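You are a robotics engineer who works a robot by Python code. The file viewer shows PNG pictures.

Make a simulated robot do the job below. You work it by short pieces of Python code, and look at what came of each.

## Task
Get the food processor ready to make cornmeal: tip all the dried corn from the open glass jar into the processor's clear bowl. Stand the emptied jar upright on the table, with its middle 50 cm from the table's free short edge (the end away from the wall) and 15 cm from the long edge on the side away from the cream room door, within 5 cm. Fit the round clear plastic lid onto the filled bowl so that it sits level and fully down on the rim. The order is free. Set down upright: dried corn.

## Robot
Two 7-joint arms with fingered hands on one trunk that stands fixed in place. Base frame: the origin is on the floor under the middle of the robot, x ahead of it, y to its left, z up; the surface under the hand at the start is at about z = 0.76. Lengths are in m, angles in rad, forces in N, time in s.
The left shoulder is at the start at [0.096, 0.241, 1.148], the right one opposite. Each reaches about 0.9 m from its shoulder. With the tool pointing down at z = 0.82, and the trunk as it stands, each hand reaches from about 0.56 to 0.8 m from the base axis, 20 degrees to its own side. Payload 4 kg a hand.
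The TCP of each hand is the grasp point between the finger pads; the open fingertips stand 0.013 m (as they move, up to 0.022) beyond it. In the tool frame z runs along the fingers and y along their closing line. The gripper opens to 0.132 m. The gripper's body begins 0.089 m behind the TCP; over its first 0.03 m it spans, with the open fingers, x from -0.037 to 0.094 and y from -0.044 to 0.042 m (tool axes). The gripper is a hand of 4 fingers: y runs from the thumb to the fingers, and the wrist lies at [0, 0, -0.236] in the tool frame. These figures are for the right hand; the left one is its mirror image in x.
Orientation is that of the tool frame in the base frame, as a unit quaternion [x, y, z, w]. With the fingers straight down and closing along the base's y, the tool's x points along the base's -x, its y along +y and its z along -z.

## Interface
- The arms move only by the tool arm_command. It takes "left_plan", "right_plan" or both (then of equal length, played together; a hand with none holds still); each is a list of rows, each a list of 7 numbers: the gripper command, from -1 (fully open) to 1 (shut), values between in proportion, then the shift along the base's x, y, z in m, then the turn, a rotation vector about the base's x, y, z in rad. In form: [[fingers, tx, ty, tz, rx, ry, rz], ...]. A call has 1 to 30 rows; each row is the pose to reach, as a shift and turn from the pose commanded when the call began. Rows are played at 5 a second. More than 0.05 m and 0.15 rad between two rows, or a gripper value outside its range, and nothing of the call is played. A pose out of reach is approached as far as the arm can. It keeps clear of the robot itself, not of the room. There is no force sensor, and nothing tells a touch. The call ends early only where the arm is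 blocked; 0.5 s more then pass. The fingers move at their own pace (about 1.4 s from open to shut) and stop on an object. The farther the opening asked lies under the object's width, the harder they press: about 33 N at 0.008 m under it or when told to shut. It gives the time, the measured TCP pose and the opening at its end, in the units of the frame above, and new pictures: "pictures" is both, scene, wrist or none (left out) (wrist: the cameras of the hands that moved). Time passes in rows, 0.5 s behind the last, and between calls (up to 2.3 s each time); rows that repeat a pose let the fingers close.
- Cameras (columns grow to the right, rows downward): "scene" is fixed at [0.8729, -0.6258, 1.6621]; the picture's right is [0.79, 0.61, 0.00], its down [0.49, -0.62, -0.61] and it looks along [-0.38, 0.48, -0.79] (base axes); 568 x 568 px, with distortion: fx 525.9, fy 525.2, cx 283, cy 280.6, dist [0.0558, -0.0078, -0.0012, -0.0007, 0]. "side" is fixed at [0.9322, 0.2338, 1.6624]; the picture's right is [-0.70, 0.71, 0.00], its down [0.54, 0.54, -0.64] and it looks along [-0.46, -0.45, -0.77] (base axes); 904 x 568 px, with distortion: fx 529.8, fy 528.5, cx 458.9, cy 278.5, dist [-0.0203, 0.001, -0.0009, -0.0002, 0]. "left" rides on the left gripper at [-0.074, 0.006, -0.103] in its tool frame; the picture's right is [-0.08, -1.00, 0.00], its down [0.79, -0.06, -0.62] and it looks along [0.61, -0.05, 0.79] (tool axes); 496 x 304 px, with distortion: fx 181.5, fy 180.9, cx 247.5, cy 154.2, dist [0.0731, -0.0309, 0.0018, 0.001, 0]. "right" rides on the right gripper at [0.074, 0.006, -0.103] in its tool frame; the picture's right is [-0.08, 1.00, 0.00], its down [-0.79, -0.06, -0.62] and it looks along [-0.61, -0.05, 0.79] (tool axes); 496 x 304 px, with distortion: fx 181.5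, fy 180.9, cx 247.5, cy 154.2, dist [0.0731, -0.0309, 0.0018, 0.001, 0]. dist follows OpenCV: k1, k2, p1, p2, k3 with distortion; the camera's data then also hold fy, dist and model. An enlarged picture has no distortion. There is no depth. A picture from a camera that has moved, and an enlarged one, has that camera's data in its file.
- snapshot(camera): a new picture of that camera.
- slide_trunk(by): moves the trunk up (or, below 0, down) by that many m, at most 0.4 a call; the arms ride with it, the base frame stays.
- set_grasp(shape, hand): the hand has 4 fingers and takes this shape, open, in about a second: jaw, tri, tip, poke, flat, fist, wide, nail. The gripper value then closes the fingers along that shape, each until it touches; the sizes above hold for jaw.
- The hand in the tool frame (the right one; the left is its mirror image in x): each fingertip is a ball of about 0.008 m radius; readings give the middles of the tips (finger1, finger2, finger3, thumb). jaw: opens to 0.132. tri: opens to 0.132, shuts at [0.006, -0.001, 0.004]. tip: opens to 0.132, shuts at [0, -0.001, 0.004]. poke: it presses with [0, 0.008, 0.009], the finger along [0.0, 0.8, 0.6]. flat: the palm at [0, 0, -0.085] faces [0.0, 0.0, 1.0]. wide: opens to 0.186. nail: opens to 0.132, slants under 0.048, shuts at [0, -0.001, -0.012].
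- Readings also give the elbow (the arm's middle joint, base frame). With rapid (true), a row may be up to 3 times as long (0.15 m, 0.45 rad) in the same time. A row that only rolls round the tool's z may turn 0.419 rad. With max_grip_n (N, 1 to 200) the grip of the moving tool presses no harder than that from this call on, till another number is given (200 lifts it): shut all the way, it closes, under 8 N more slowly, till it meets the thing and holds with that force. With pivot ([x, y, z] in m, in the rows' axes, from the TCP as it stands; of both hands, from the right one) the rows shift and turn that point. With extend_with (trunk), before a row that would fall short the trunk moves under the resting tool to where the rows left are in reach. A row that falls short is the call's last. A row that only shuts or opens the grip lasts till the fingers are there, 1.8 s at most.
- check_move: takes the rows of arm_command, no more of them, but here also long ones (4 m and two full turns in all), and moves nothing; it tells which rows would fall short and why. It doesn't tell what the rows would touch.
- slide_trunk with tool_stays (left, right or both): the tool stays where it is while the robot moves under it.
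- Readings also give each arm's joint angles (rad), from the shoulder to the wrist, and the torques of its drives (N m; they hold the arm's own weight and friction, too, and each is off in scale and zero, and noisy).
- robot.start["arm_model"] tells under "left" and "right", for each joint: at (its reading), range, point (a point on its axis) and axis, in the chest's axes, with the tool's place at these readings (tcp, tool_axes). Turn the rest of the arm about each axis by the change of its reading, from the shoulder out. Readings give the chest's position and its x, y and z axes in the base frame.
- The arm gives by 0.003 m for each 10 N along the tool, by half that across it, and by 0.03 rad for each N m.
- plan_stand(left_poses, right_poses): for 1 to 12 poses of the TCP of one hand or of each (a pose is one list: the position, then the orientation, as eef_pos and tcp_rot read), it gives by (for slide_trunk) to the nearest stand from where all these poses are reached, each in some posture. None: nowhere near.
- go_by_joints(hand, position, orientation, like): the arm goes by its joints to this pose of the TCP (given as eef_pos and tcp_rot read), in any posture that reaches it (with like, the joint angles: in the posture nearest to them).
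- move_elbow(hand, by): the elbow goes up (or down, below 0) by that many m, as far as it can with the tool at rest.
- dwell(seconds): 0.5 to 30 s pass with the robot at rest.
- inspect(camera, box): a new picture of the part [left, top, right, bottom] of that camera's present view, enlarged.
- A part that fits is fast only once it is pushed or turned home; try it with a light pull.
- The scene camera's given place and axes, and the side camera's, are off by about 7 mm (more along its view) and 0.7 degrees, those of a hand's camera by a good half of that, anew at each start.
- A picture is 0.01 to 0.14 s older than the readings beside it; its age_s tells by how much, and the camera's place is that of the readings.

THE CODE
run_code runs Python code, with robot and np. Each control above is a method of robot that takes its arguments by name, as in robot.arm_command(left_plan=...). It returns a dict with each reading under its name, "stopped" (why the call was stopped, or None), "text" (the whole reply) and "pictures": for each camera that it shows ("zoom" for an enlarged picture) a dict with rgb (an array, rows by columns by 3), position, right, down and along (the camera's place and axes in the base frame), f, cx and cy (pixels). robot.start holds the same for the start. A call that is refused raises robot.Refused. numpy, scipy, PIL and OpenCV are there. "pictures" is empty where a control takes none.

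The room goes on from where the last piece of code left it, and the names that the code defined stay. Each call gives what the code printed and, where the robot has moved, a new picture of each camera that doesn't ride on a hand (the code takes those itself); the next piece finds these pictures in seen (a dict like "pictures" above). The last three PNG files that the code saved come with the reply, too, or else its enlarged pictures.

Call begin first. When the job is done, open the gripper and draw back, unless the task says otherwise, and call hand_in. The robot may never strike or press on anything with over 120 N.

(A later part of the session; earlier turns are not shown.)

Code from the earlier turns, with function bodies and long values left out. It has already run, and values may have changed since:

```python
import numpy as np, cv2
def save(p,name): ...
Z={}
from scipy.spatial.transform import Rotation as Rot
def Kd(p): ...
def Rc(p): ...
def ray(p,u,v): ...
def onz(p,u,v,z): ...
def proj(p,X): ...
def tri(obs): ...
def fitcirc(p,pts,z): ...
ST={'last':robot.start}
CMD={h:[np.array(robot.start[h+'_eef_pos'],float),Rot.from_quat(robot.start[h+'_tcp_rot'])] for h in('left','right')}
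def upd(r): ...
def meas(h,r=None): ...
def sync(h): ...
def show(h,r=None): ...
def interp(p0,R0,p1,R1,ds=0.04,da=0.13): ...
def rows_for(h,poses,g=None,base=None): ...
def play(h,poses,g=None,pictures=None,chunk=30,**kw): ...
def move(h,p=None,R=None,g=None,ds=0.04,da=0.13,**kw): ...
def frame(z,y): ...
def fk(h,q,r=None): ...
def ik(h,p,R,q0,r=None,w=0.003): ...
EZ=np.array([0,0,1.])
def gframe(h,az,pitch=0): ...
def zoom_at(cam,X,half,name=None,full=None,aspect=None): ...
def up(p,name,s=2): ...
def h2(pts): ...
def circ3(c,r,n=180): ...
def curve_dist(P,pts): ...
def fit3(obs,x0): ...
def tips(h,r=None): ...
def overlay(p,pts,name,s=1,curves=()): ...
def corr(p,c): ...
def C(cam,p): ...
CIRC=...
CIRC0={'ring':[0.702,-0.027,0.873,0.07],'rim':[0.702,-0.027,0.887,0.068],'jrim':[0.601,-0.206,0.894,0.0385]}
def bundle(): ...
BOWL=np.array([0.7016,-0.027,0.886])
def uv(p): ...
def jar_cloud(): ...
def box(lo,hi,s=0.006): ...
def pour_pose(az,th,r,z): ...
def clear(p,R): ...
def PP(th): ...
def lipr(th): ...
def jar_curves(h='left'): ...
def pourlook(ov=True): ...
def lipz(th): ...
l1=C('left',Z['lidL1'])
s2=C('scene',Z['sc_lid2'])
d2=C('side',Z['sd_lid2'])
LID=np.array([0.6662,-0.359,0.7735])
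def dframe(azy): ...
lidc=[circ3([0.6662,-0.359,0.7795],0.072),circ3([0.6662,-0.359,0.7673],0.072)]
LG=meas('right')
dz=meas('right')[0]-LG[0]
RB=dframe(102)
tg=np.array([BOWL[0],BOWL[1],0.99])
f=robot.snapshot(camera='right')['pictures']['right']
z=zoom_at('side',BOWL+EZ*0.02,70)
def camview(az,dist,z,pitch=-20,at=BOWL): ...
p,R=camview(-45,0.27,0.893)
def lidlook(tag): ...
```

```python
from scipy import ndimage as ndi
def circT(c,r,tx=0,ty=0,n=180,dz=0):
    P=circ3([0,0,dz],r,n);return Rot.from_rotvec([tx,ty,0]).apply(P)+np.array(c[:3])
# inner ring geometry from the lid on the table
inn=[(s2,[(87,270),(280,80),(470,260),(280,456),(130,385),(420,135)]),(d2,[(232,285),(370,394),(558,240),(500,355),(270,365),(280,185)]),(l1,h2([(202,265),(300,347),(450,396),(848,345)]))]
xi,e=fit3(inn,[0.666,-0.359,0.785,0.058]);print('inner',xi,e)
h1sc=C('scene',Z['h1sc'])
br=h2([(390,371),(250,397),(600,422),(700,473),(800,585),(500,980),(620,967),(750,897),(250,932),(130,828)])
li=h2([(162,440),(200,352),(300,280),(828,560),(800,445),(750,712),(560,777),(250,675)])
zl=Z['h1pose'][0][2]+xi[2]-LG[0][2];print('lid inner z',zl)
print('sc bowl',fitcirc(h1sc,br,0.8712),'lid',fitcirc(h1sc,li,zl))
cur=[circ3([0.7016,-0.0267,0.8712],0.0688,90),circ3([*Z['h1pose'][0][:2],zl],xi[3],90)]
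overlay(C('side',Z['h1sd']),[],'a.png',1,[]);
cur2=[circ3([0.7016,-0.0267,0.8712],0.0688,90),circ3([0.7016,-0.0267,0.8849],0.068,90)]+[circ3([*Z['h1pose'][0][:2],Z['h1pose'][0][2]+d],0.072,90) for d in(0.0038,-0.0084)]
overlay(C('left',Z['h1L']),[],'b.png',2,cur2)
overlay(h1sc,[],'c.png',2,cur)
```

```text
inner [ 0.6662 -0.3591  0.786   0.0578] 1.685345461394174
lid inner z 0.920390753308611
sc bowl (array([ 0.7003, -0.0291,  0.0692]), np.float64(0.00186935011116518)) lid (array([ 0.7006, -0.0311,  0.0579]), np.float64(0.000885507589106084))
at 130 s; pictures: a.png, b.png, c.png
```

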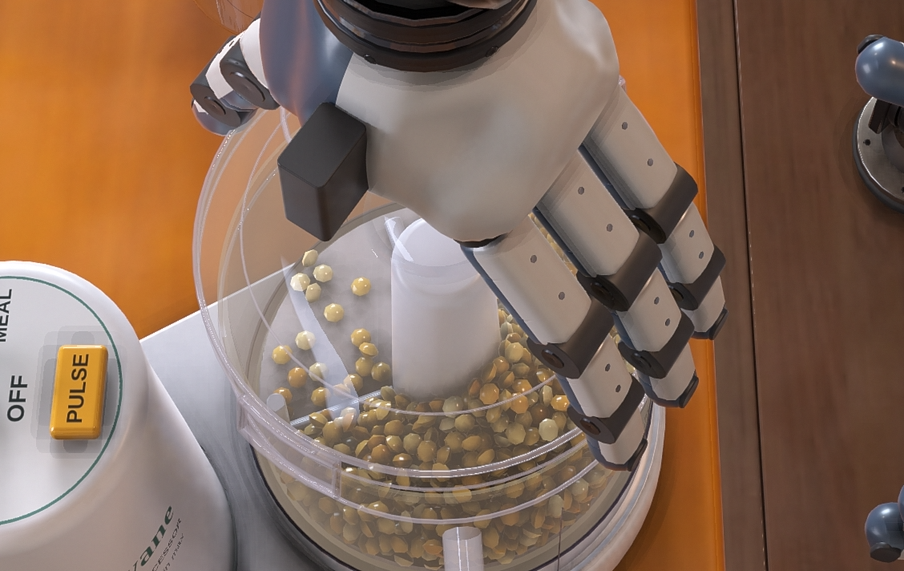

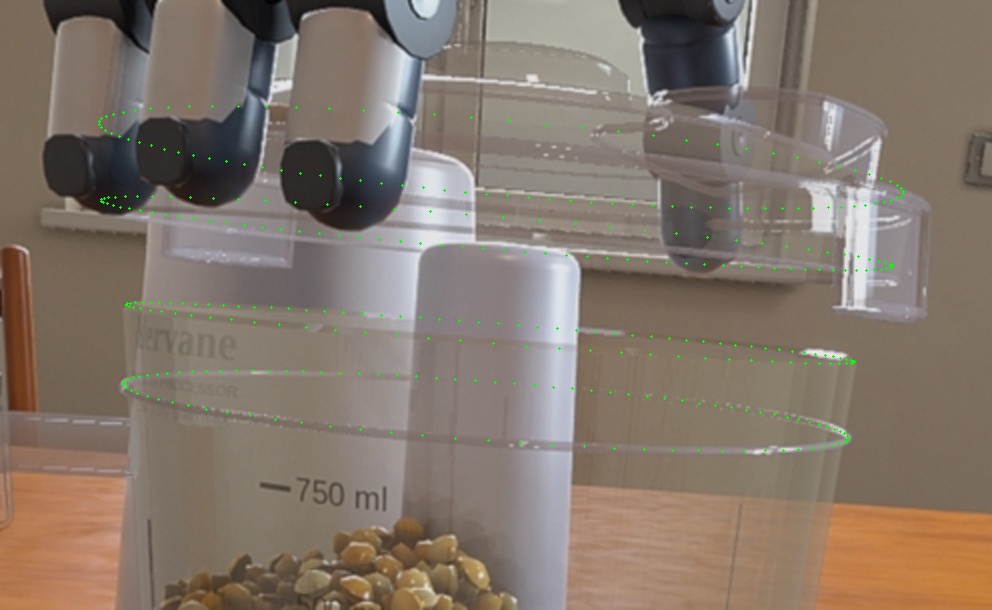

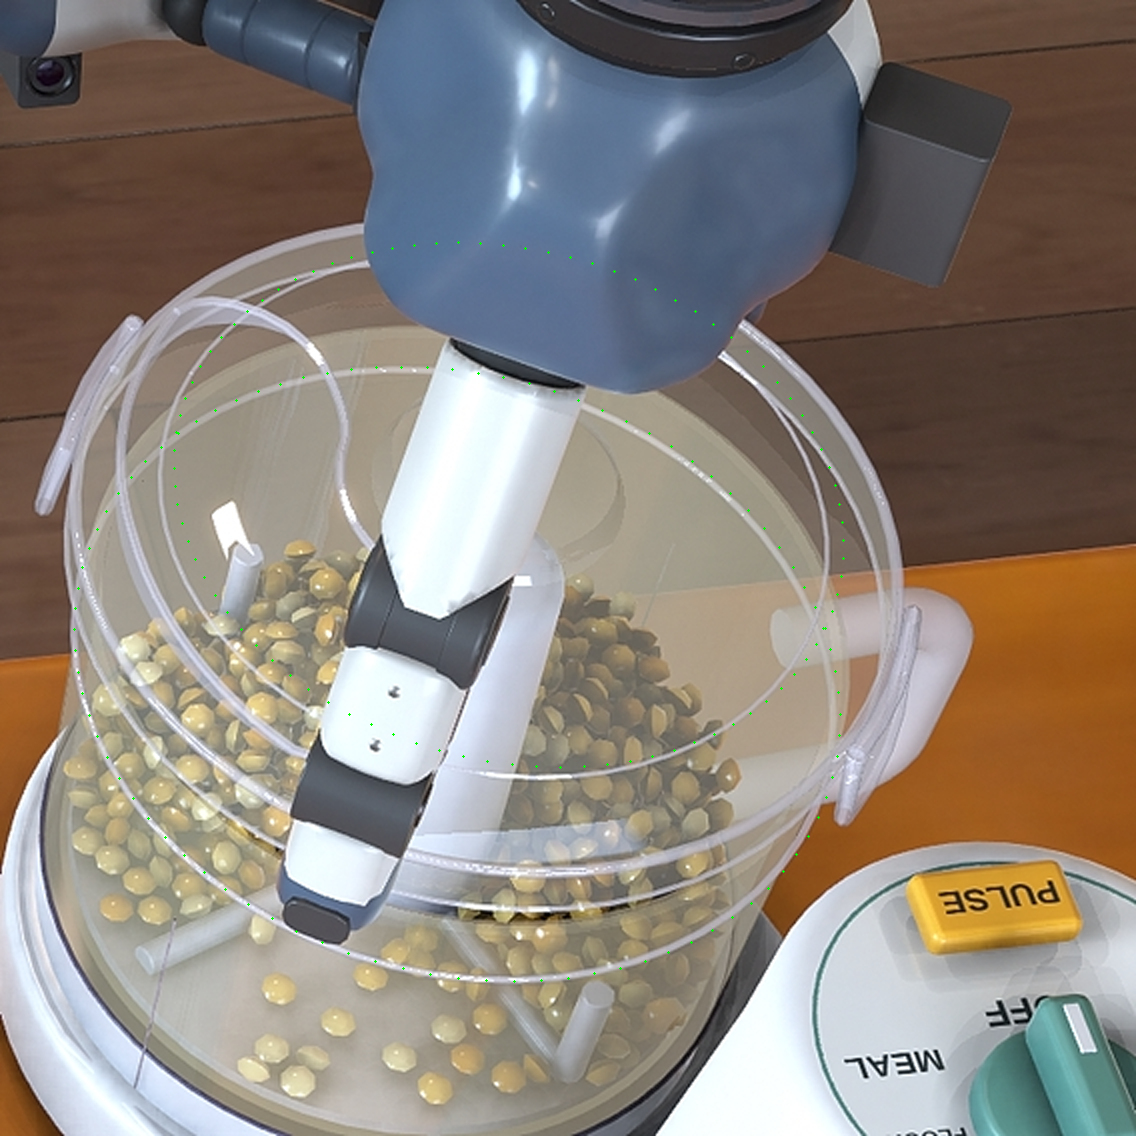

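```python
def ridge(p,k=9,clip=25):
    im=np.asarray(p['rgb']).astype(np.float32)[...,2];im=cv2.GaussianBlur(im,(0,0),0.7)
    th=im-cv2.morphologyEx(im,cv2.MORPH_OPEN,cv2.getStructuringElement(cv2.MORPH_ELLIPSE,(k,k)))
    return cv2.GaussianBlur(np.clip(th,0,clip).astype(np.float32),(0,0),0.7)
def score(rm,p,P):
    uv_=proj(p,P);return ndi.map_coordinates(rm,[uv_[:,1],uv_[:,0]],order=1,cval=0).mean()
def match(p,c,r,rng=0.007,st=0.0005,rm=None):
    rm=ridge(p) if rm is None else rm;P=circ3(c,r,240);best=(-1,)
    for dx in np.arange(-rng,rng+1e-9,st):
        for dy in np.arange(-rng,rng+1e-9,st):
            s=score(rm,p,P+[dx,dy,0])
            if s>best[0]: best=(s,dx,dy)
    from scipy.optimize import minimize
    o=minimize(lambda x:-score(rm,p,circ3([c[0]+x[0]*1e-3,c[1]+x[1]*1e-3,c[2]],r+x[2]*1e-3,240)),[best[1]*1e3,best[2]*1e3,0],method='Nelder-Mead',options=dict(initial_simplex=np.array([best[1]*1e3,best[2]*1e3,0])+np.vstack([np.zeros(3),np.eye(3)*0.4])))
    return np.array([c[0]+o.x[0]*1e-3,c[1]+o.x[1]*1e-3,c[2],r+o.x[2]*1e-3]),round(-o.fun,1)
def ring_pts(p,x,n=12): return [tuple(a) for a in proj(p,circ3(x[:3],x[3],n))]
# calibrate the right camera on the lid's inner ring as it lay on the table
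CIRC['inner']=[('scene',Z['sc_lid2'],inn[0][1],1.5),('side',Z['sd_lid2'],inn[1][1],1.5),('left',Z['lidL1'],inn[2][1],2)]
CIRC0['inner']=xi
for k,s in(('lidR1',1.2),('lidR2',1.2),('rf3',0.7)):
    x,sco=match(Z[k],xi[:3],xi[3],0.009);print(k,x,sco);CIRC['inner'].append(('right',Z[k],ring_pts(Z[k],x,8),s))
x,sco=match(Z['h1R'],[0.7016,-0.0267,0.8712],0.0688);print('h1R bowl',x,sco);xb=x
x2,sco=match(Z['h1R'],[0.7016,-0.0267,zl-0.002],xi[3]);print('h1R lid',x2,sco)
overlay(Z['h1R'],[],'a.png',2,[circ3(xb[:3],xb[3],90),circ3(x2[:3],x2[3],90)])
for cam,k in(('scene','h1sc'),('side','h1sd')):
    p=C(cam,Z[k]);a=match(p,[0.7016,-0.0267,0.8712],0.0688,0.004);b_=match(p,[0.7016,-0.028,zl-0.002],xi[3],0.005);print(cam,a,b_,'off',(b_[0]-a[0])[:2])
    overlay(p,[],cam+'.png',2 if cam=='scene' else 1,[circ3(a[0][:3],a[0][3],90),circ3(b_[0][:3],b_[0][3],90)])
```

```text
lidR1 [ 0.6649 -0.3577  0.786   0.0588] 21.5
lidR2 [ 0.6667 -0.3547  0.786   0.0582] 20.5
rf3 [ 0.6665 -0.356   0.786   0.0593] 17.8
h1R bowl [ 0.7    -0.0224  0.8712  0.0703] 15.5
h1R lid [ 0.7012 -0.024   0.9184  0.0609] 17.7
scene (array([ 0.7011, -0.0274,  0.8712,  0.0682]), np.float64(21.1)) (array([ 0.7002, -0.0292,  0.9184,  0.0576]), np.float64(16.0)) off [-0.001  -0.0019]
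side (array([ 0.7013, -0.027 ,  0.8712,  0.0689]), np.float64(10.2)) (array([ 0.7004, -0.0296,  0.9184,  0.0577]), np.float64(11.0)) off [-0.0009 -0.0025]
at 130 s; pictures: a.png, scene.png, side.png
```

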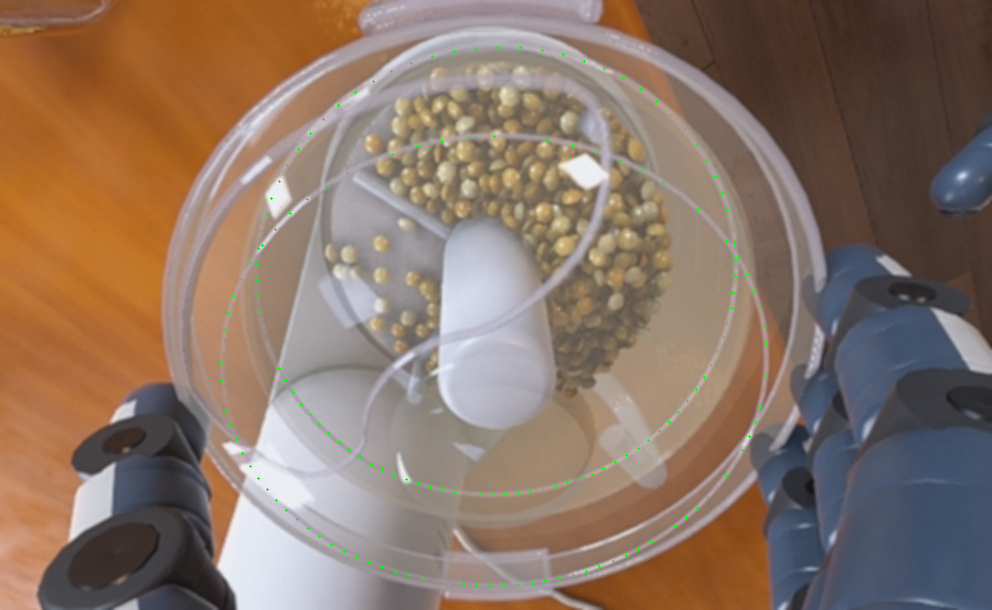

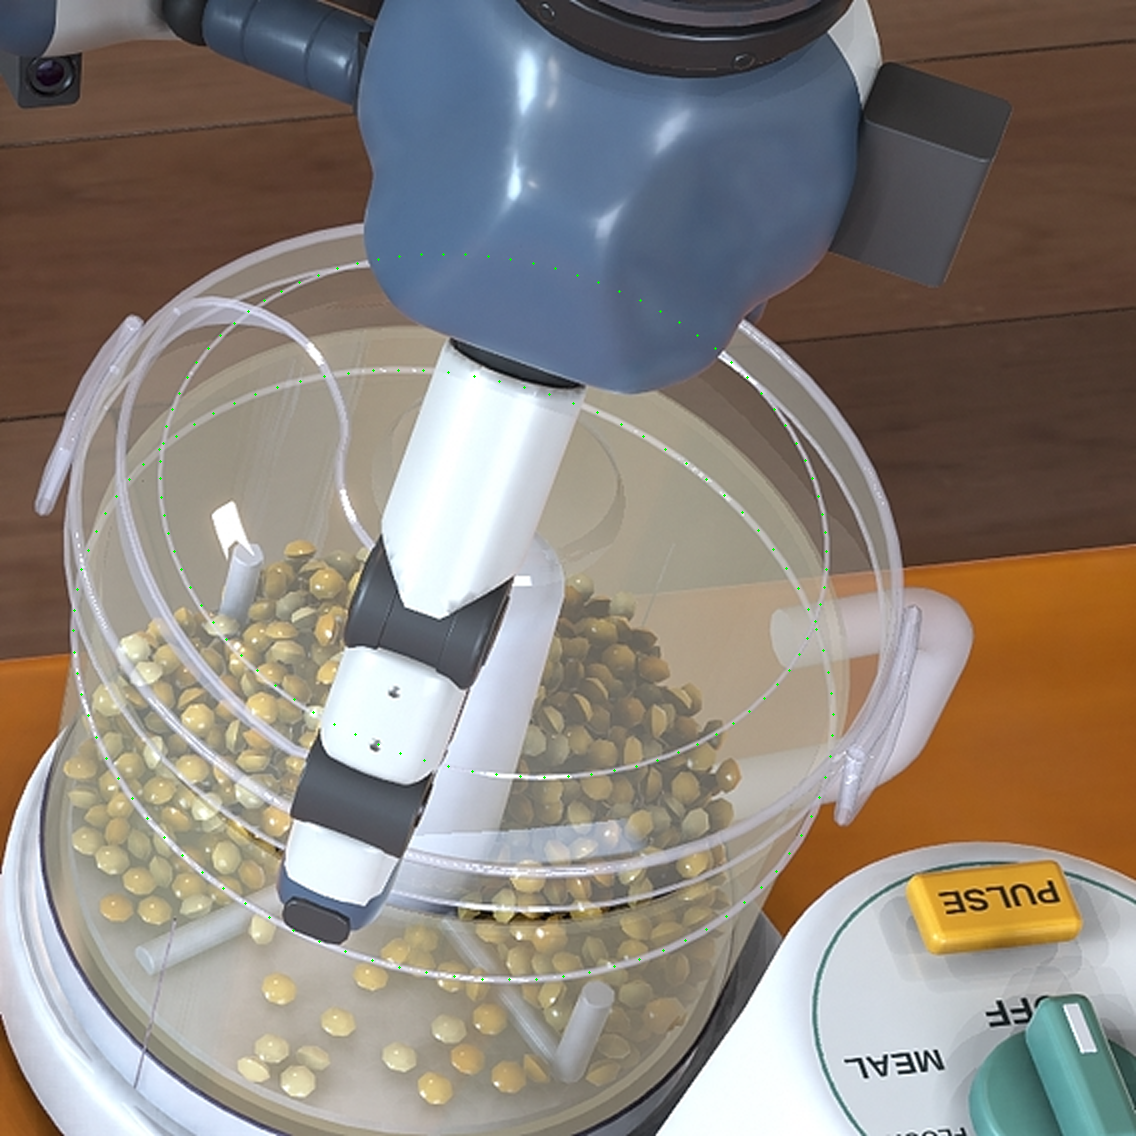

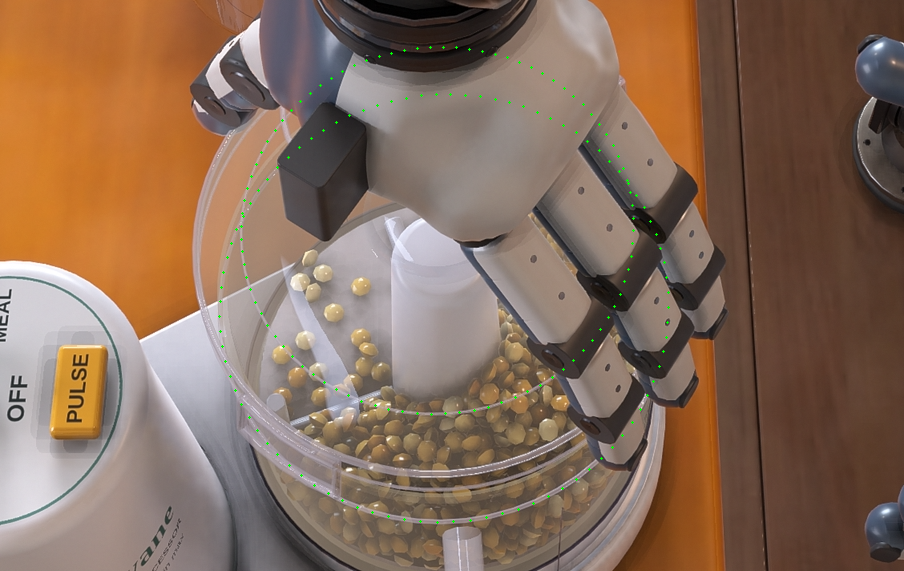

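```python
LX=np.array([BOWL[0]+0.001,BOWL[1]+0.0022])
move('right',[*LX,0.901],ds=0.003);upd(robot.dwell(seconds=0.5));show('right')
lidlook('h2')
def lidoff(tag,z0):
    out=[]
    A={}
    for cam,k in(('scene',tag+'sc'),('side',tag+'sd')):
        p=C(cam,Z[k]);rm=ridge(p);a=match(p,[0.7012,-0.0272,0.8712],0.0685,0.002,rm=rm);b_=match(p,[0.7012,-0.0272,z0],0.0577,0.005,rm=rm)
        print(cam,a,b_,'off',(b_[0]-a[0])[:2]);A[cam]=(p,b_[0])
    obs=[(p,*proj(p,x[:3])[0]) for p,x in A.values()];print('lid centre',tri(obs))
lidoff('h2',0.9074)
```

```text
right t 131.7 stopped None pos [ 0.7026 -0.0243  0.9009] err [ 0.      0.0005 -0.0001] roterr [-0.0018 -0.0022 -0.0031] w 0.1359 
  q [2.021, -0.211, 0.48, 0.648, -0.431, -1.244, -1.295] tau [20.01, 1.7, 2.19, -6.27, 0.0, 0.02, -0.03] elbow [0.4253, -0.154, 1.2125]
scene (array([ 0.7012, -0.0273,  0.8712,  0.0682]), np.float64(20.3)) (array([ 0.7018, -0.0255,  0.9074,  0.0576]), np.float64(16.1)) off [0.0007 0.0018]
side (array([ 0.7014, -0.0273,  0.8712,  0.0686]), np.float64(9.9)) (array([ 0.7023, -0.0259,  0.9074,  0.0575]), np.float64(10.9)) off [0.0009 0.0014]
lid centre (array([ 0.7022, -0.0258,  0.9077]), [0.00025143231533537153, 0.00025143231533532995])
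at 132 s; pictures: scene, side, a.png, b.png, c.png
```

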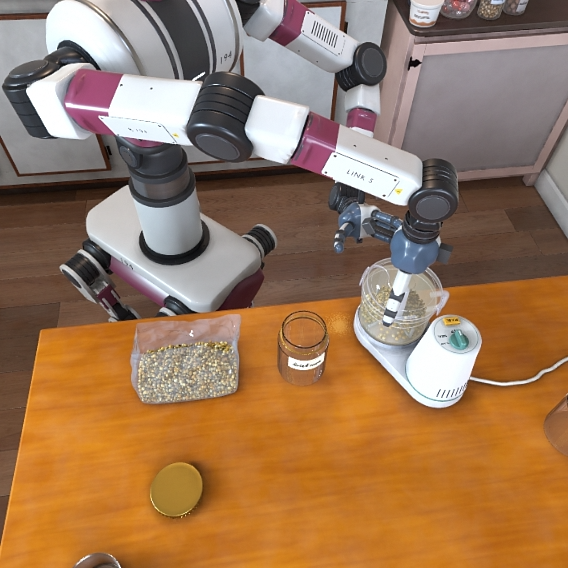

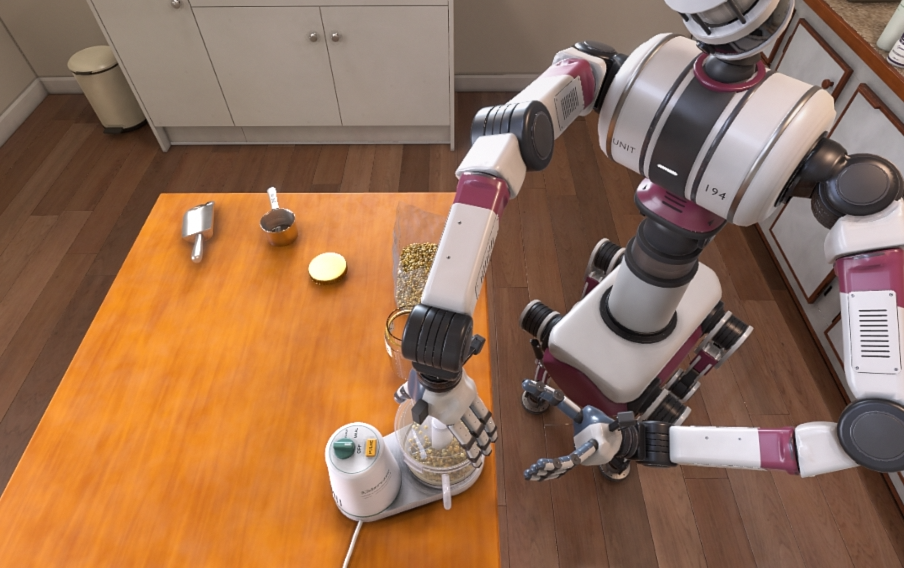

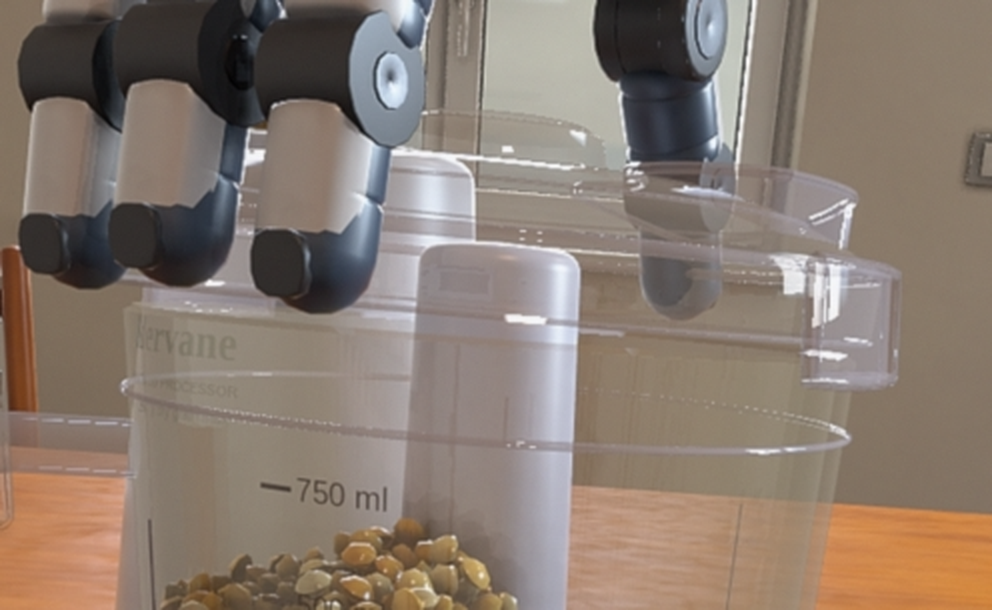

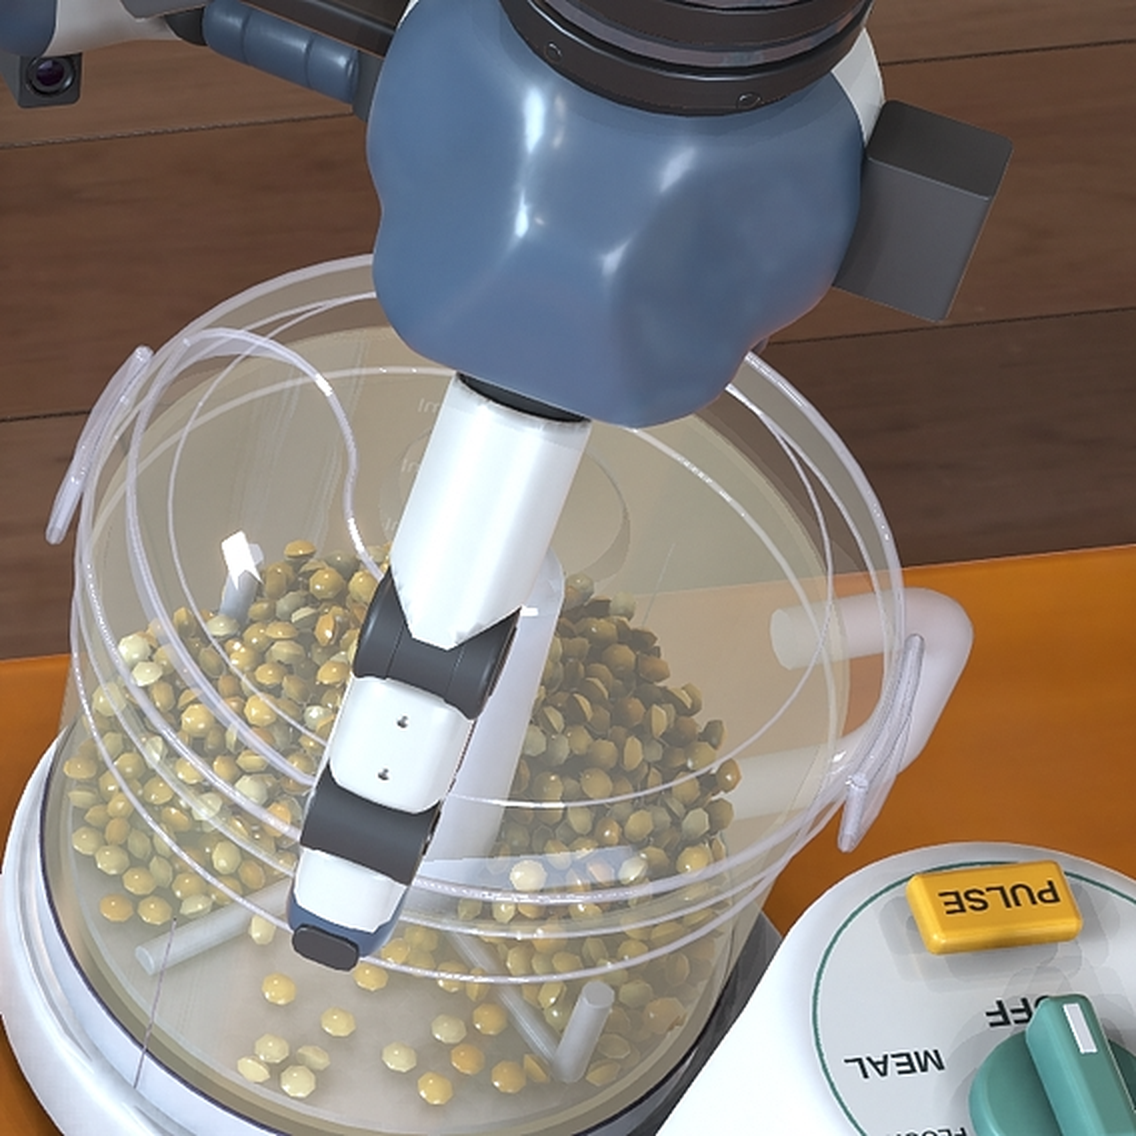

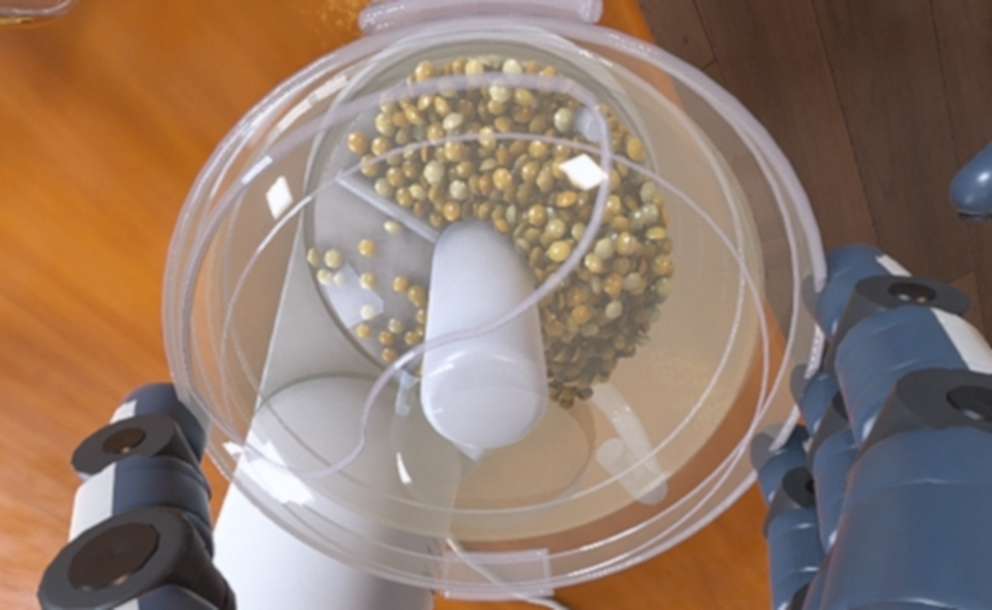

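```python
LX=LX+np.array([-0.0007,-0.0013])
move('right',[*LX,0.8995],ds=0.002)
move('right',[*LX,0.894],ds=0.0015);upd(robot.dwell(seconds=0.5));show('right')
lidlook('h3');lidoff('h3',0.9005)
```

```text
right t 134.4 stopped None pos [ 0.702  -0.0248  0.8939] err [ 0.0001  0.0013 -0.0001] roterr [-0.0018 -0.0022 -0.0031] w 0.1362 
  q [2.023, -0.206, 0.476, 0.672, -0.433, -1.222, -1.29] tau [19.42, 1.51, 2.67, -6.25, 0.06, -0.01, -0.04] elbow [0.4207, -0.1559, 1.212]
scene (array([ 0.7012, -0.0273,  0.8712,  0.0682]), np.float64(18.7)) (array([ 0.7   , -0.0264,  0.9005,  0.0576]), np.float64(15.1)) off [-0.0012  0.0009]
side (array([ 0.7013, -0.0273,  0.8712,  0.0687]), np.float64(9.3)) (array([ 0.7002, -0.0276,  0.9005,  0.0577]), np.float64(10.8)) off [-0.001  -0.0002]
lid centre (array([ 0.7004, -0.0272,  0.9016]), [0.00015237407857175066, 0.00015237407857174586])
at 134 s; pictures: scene, side, a.png, b.png, c.png
```

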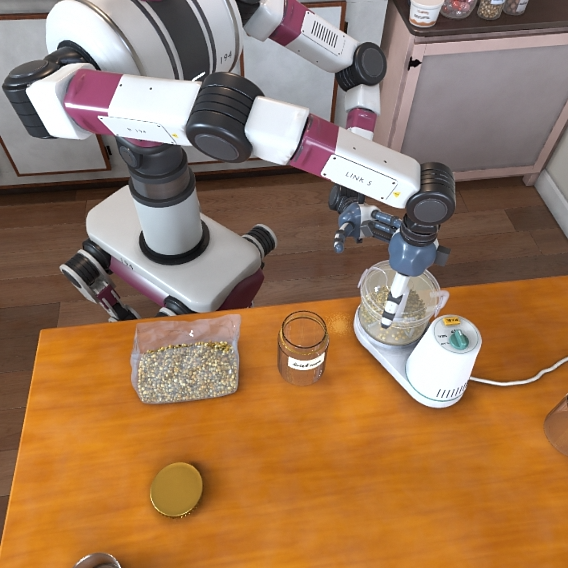

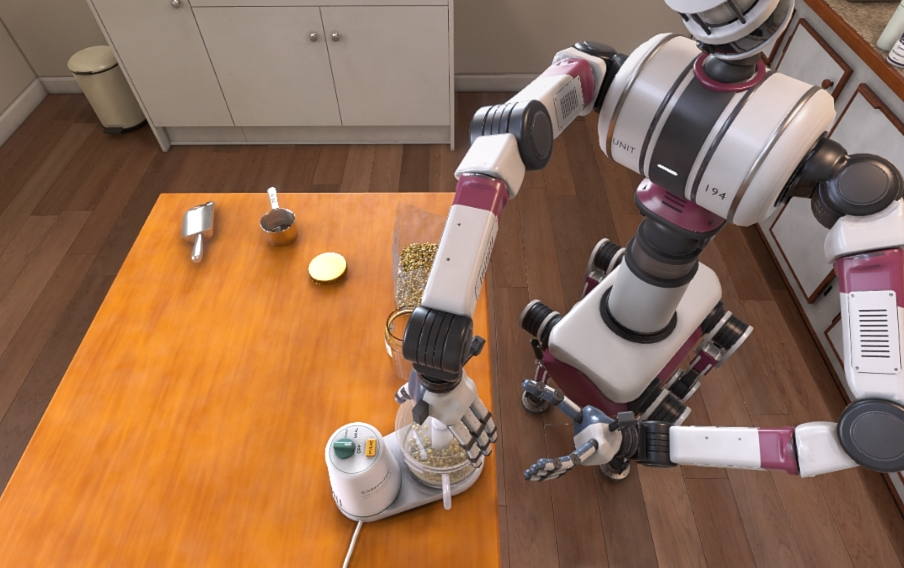

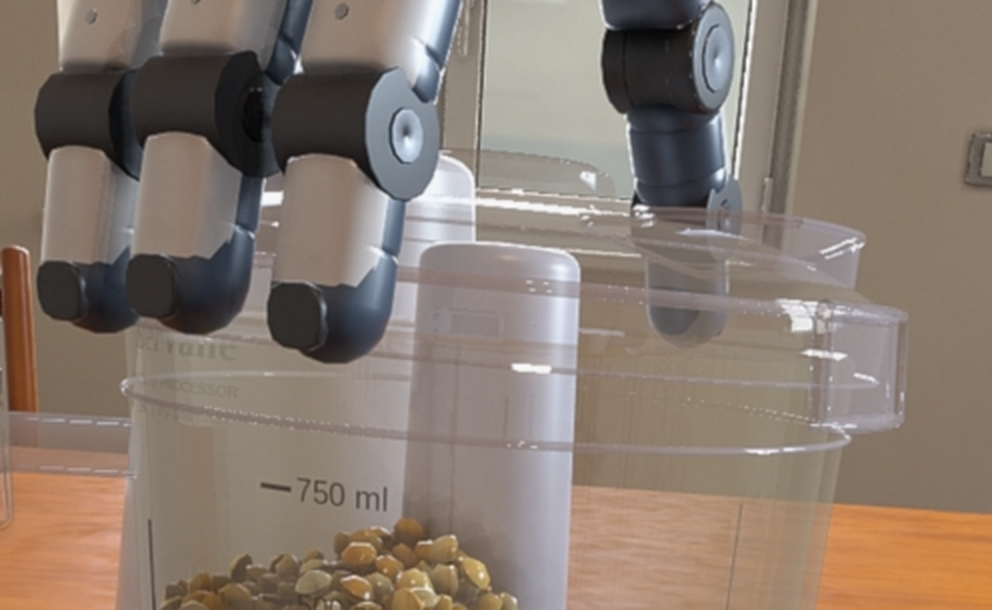

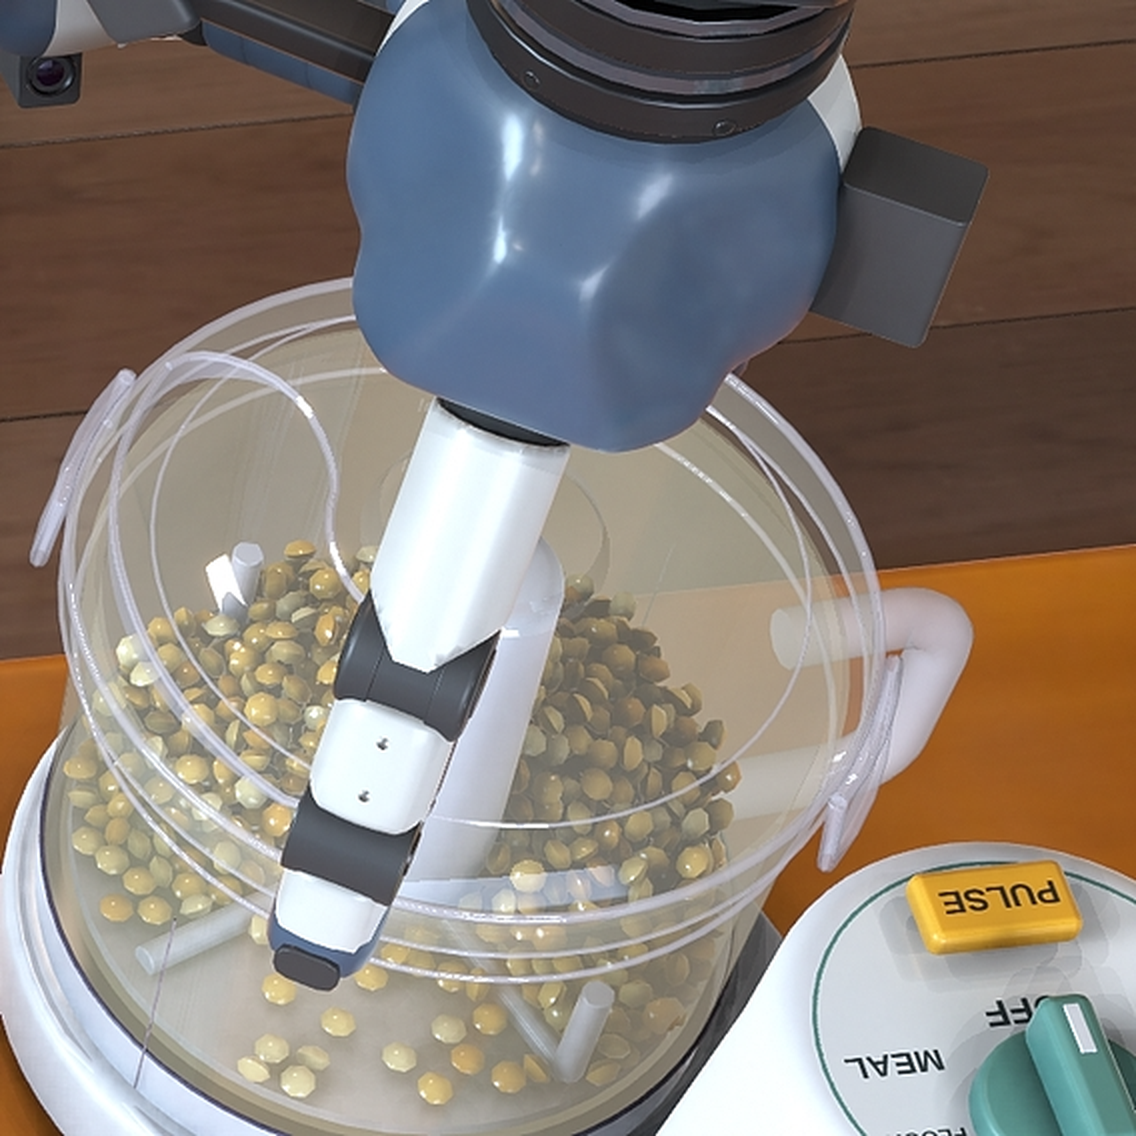

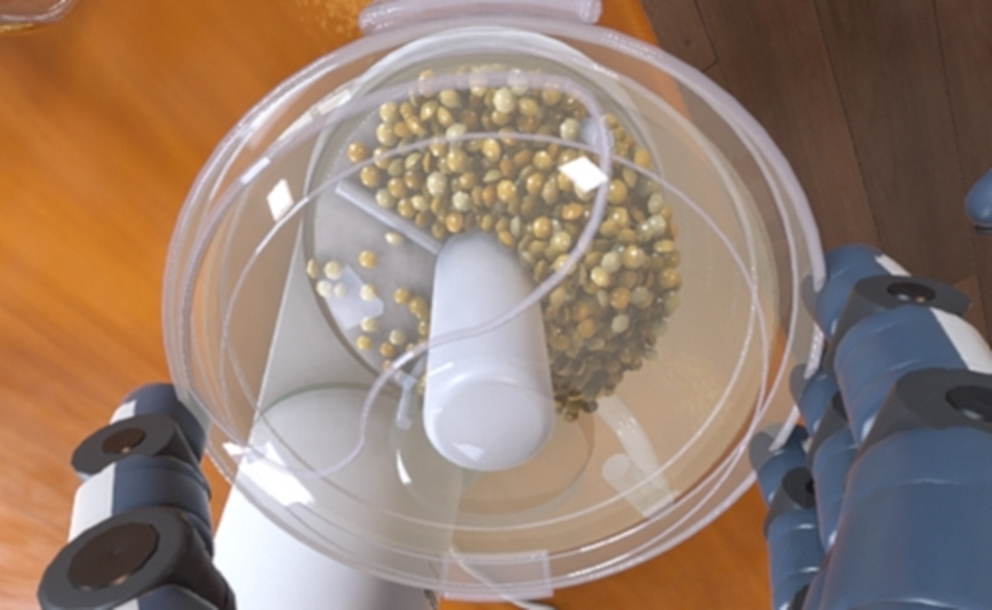

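```python
LX=LX+np.array([0.0005,0])
for z in(0.891,0.888,0.885):
    move('right',[*LX,z],ds=0.001);show('right')
lidlook('h4');lidoff('h4',0.8925)
```

```text
right t 135.7 stopped None pos [ 0.7038 -0.0258  0.8904] err [ 0.0014  0.0003 -0.0006] roterr [-0.002  -0.0002 -0.0031] w 0.1362 
  q [2.011, -0.209, 0.475, 0.654, -0.433, -1.227, -1.295] tau [20.18, 1.86, 2.04, -6.05, 0.03, 0.09, 0.01] elbow [0.4241, -0.1574, 1.2096]
right t 137.0 stopped None pos [ 0.7014 -0.0261  0.8872] err [-0.001  -0.     -0.0008] roterr [-0.0018 -0.0022 -0.0031] w 0.1362 
  q [2.016, -0.206, 0.473, 0.677, -0.435, -1.211, -1.29] tau [19.14, 1.18, 2.46, -5.88, 0.07, -0.32, -0.05] elbow [0.4225, -0.1582, 1.2098]
right t 138.1 stopped None pos [ 0.7013 -0.0251  0.8856] err [-0.0011  0.001   0.0006] roterr [-0.004  -0.0004 -0.0031] w 0.1362 
  q [2.004, -0.209, 0.471, 0.658, -0.435, -1.218, -1.292] tau [17.51, 0.49, 1.9, -5.14, 0.12, -0.4, -0.05] elbow [0.4235, -0.1547, 1.2083]
scene (array([ 0.7012, -0.0273,  0.8712,  0.0682]), np.float64(17.2)) (array([ 0.7009, -0.0265,  0.8925,  0.0576]), np.float64(16.3)) off [-0.0003  0.0009]
side (array([ 0.703 , -0.0261,  0.8712,  0.0691]), np.float64(9.1)) (array([ 0.7013, -0.0277,  0.8925,  0.0577]), np.float64(10.9)) off [-0.0017 -0.0016]
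lid centre (array([ 0.7014, -0.0273,  0.8936]), [0.00024295713630492947, 0.00024295713630461036])
at 138 s; pictures: scene, side, a.png, b.png, c.png
```

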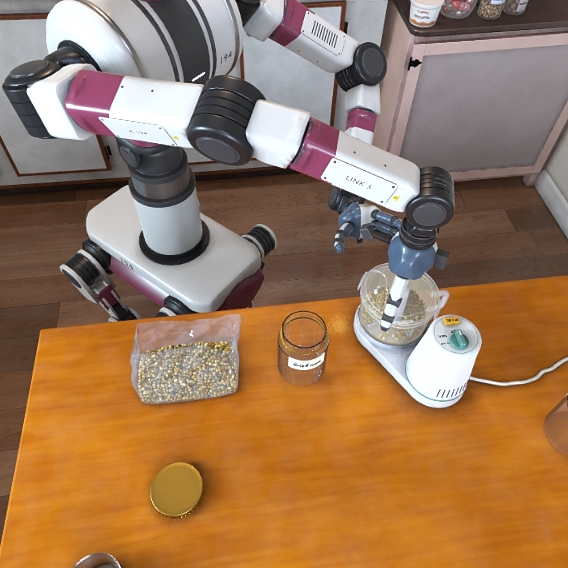

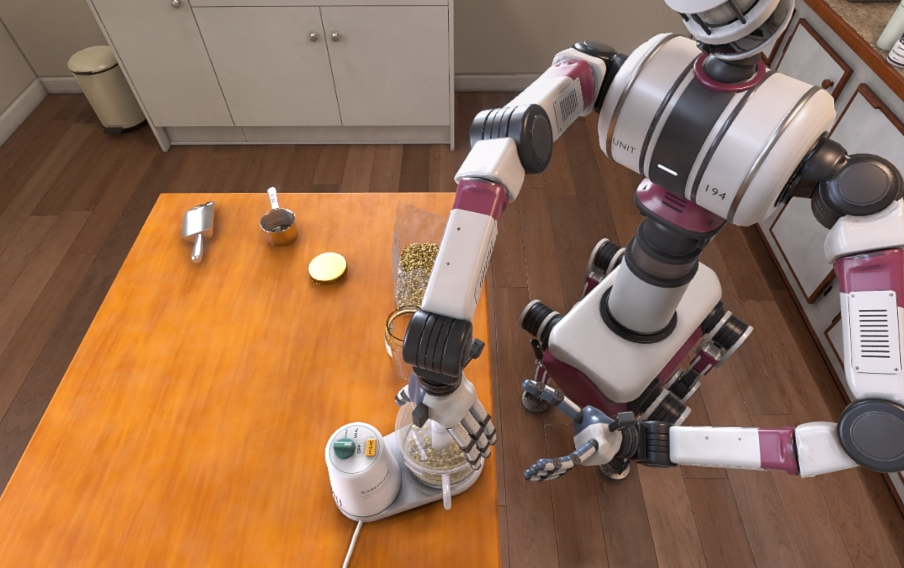

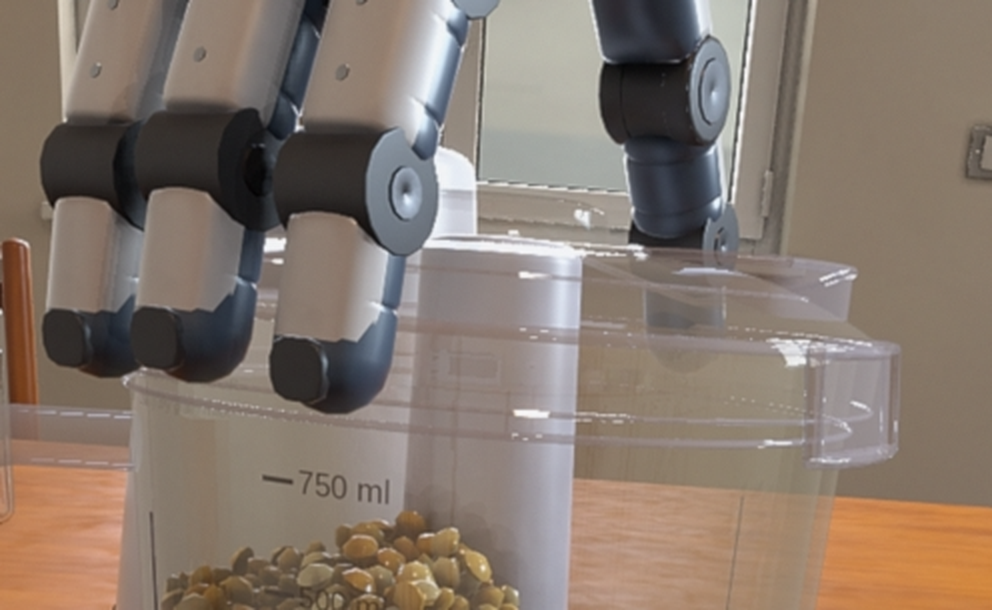

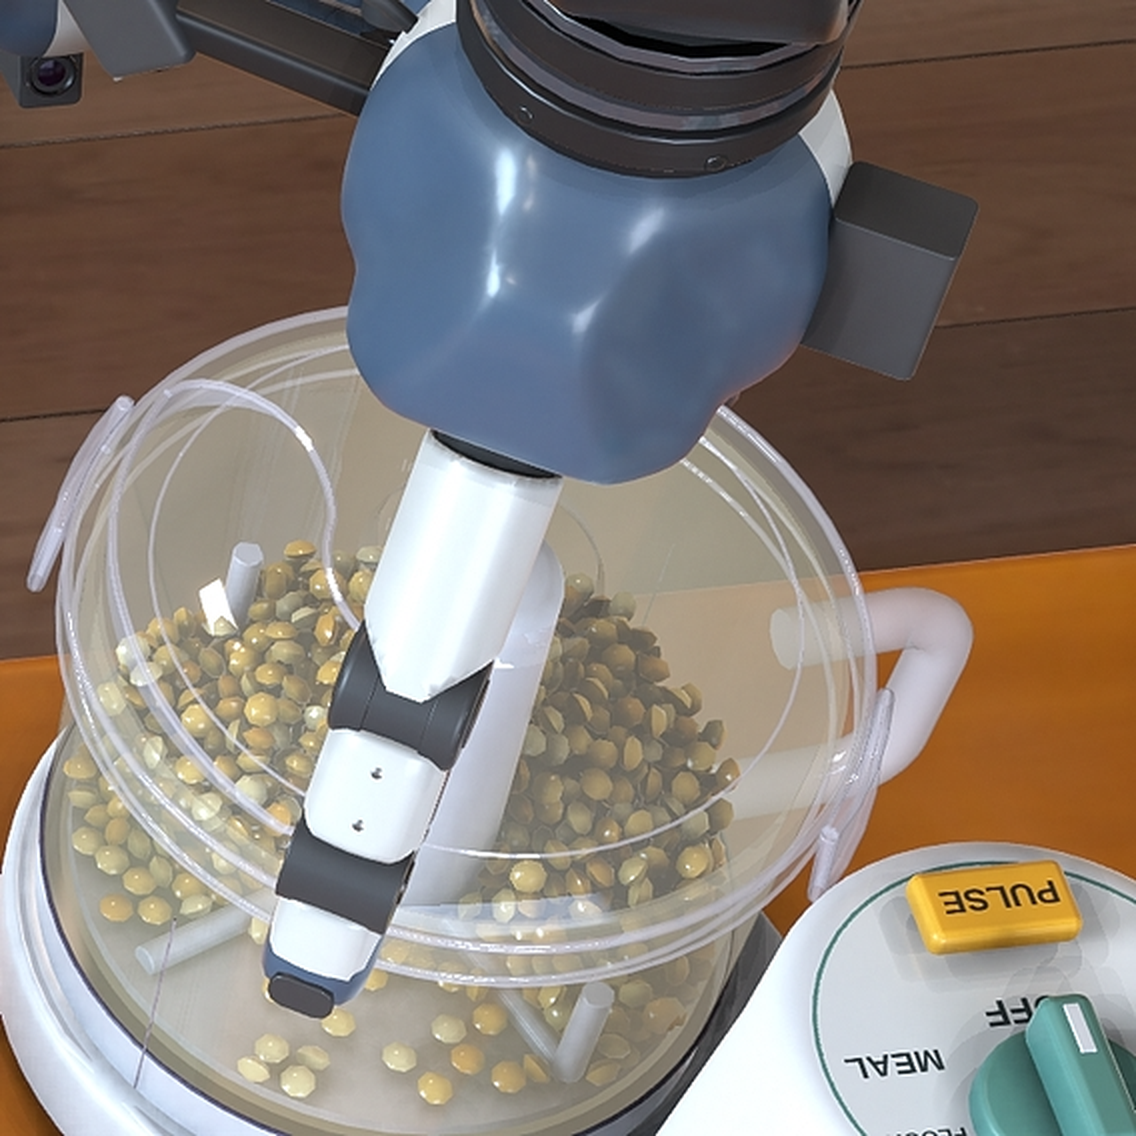

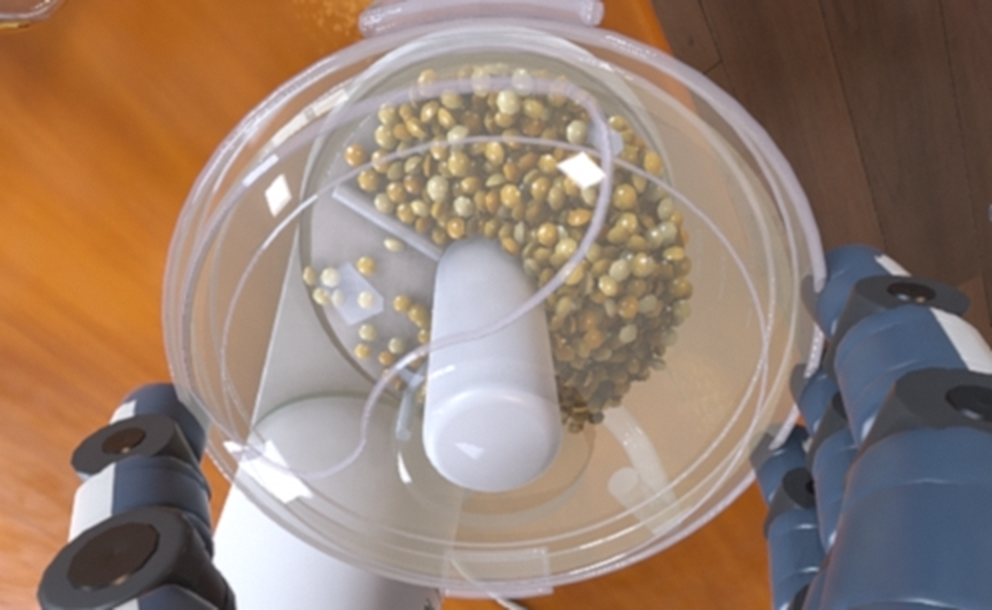

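```python
for z in(0.883,0.881):
    move('right',[*LX,z],ds=0.001,max_grip_n=20);show('right')
upd(robot.dwell(seconds=0.5));show('right')
lidlook('h5');lidoff('h5',0.8925)
```

```text
right t 138.9 stopped None pos [ 0.7013 -0.0251  0.8853] err [-0.0011  0.001   0.0023] roterr [-0.0038 -0.0024 -0.0031] w 0.1361 
  q [2.004, -0.209, 0.471, 0.66, -0.435, -1.215, -1.293] tau [16.25, 0.52, 1.87, -4.75, 0.1, -0.2, -0.06] elbow [0.4246, -0.1576, 1.2068]
right t 139.6 stopped None pos [ 0.7026 -0.0257  0.8857] err [0.0002 0.0004 0.0047] roterr [ 0.0004 -0.004  -0.0031] w 0.1357 
  q [2.002, -0.209, 0.471, 0.658, -0.435, -1.213, -1.293] tau [14.1, 0.54, 1.67, -3.78, 0.02, 0.01, -0.04] elbow [0.4244, -0.1583, 1.2076]
right t 140.1 stopped None pos [ 0.7026 -0.0256  0.8857] err [0.0002 0.0005 0.0047] roterr [ 0.0004 -0.004  -0.0031] w 0.1357 
  q [2.002, -0.208, 0.471, 0.658, -0.435, -1.213, -1.293] tau [14.94, 0.74, 1.87, -3.53, 0.07, -0.02, -0.04] elbow [0.425, -0.1579, 1.2076]
scene (array([ 0.7012, -0.0273,  0.8712,  0.0682]), np.float64(17.1)) (array([ 0.7009, -0.0265,  0.8925,  0.0576]), np.float64(16.3)) off [-0.0002  0.0008]
side (array([ 0.703 , -0.0261,  0.8712,  0.0691]), np.float64(9.1)) (array([ 0.7013, -0.0277,  0.8925,  0.0578]), np.float64(10.8)) off [-0.0016 -0.0016]
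lid centre (array([ 0.7014, -0.0273,  0.8936]), [0.00024066181005135255, 0.00024066181005134897])
at 140 s; pictures: scene, side, a.png, b.png, c.png
```

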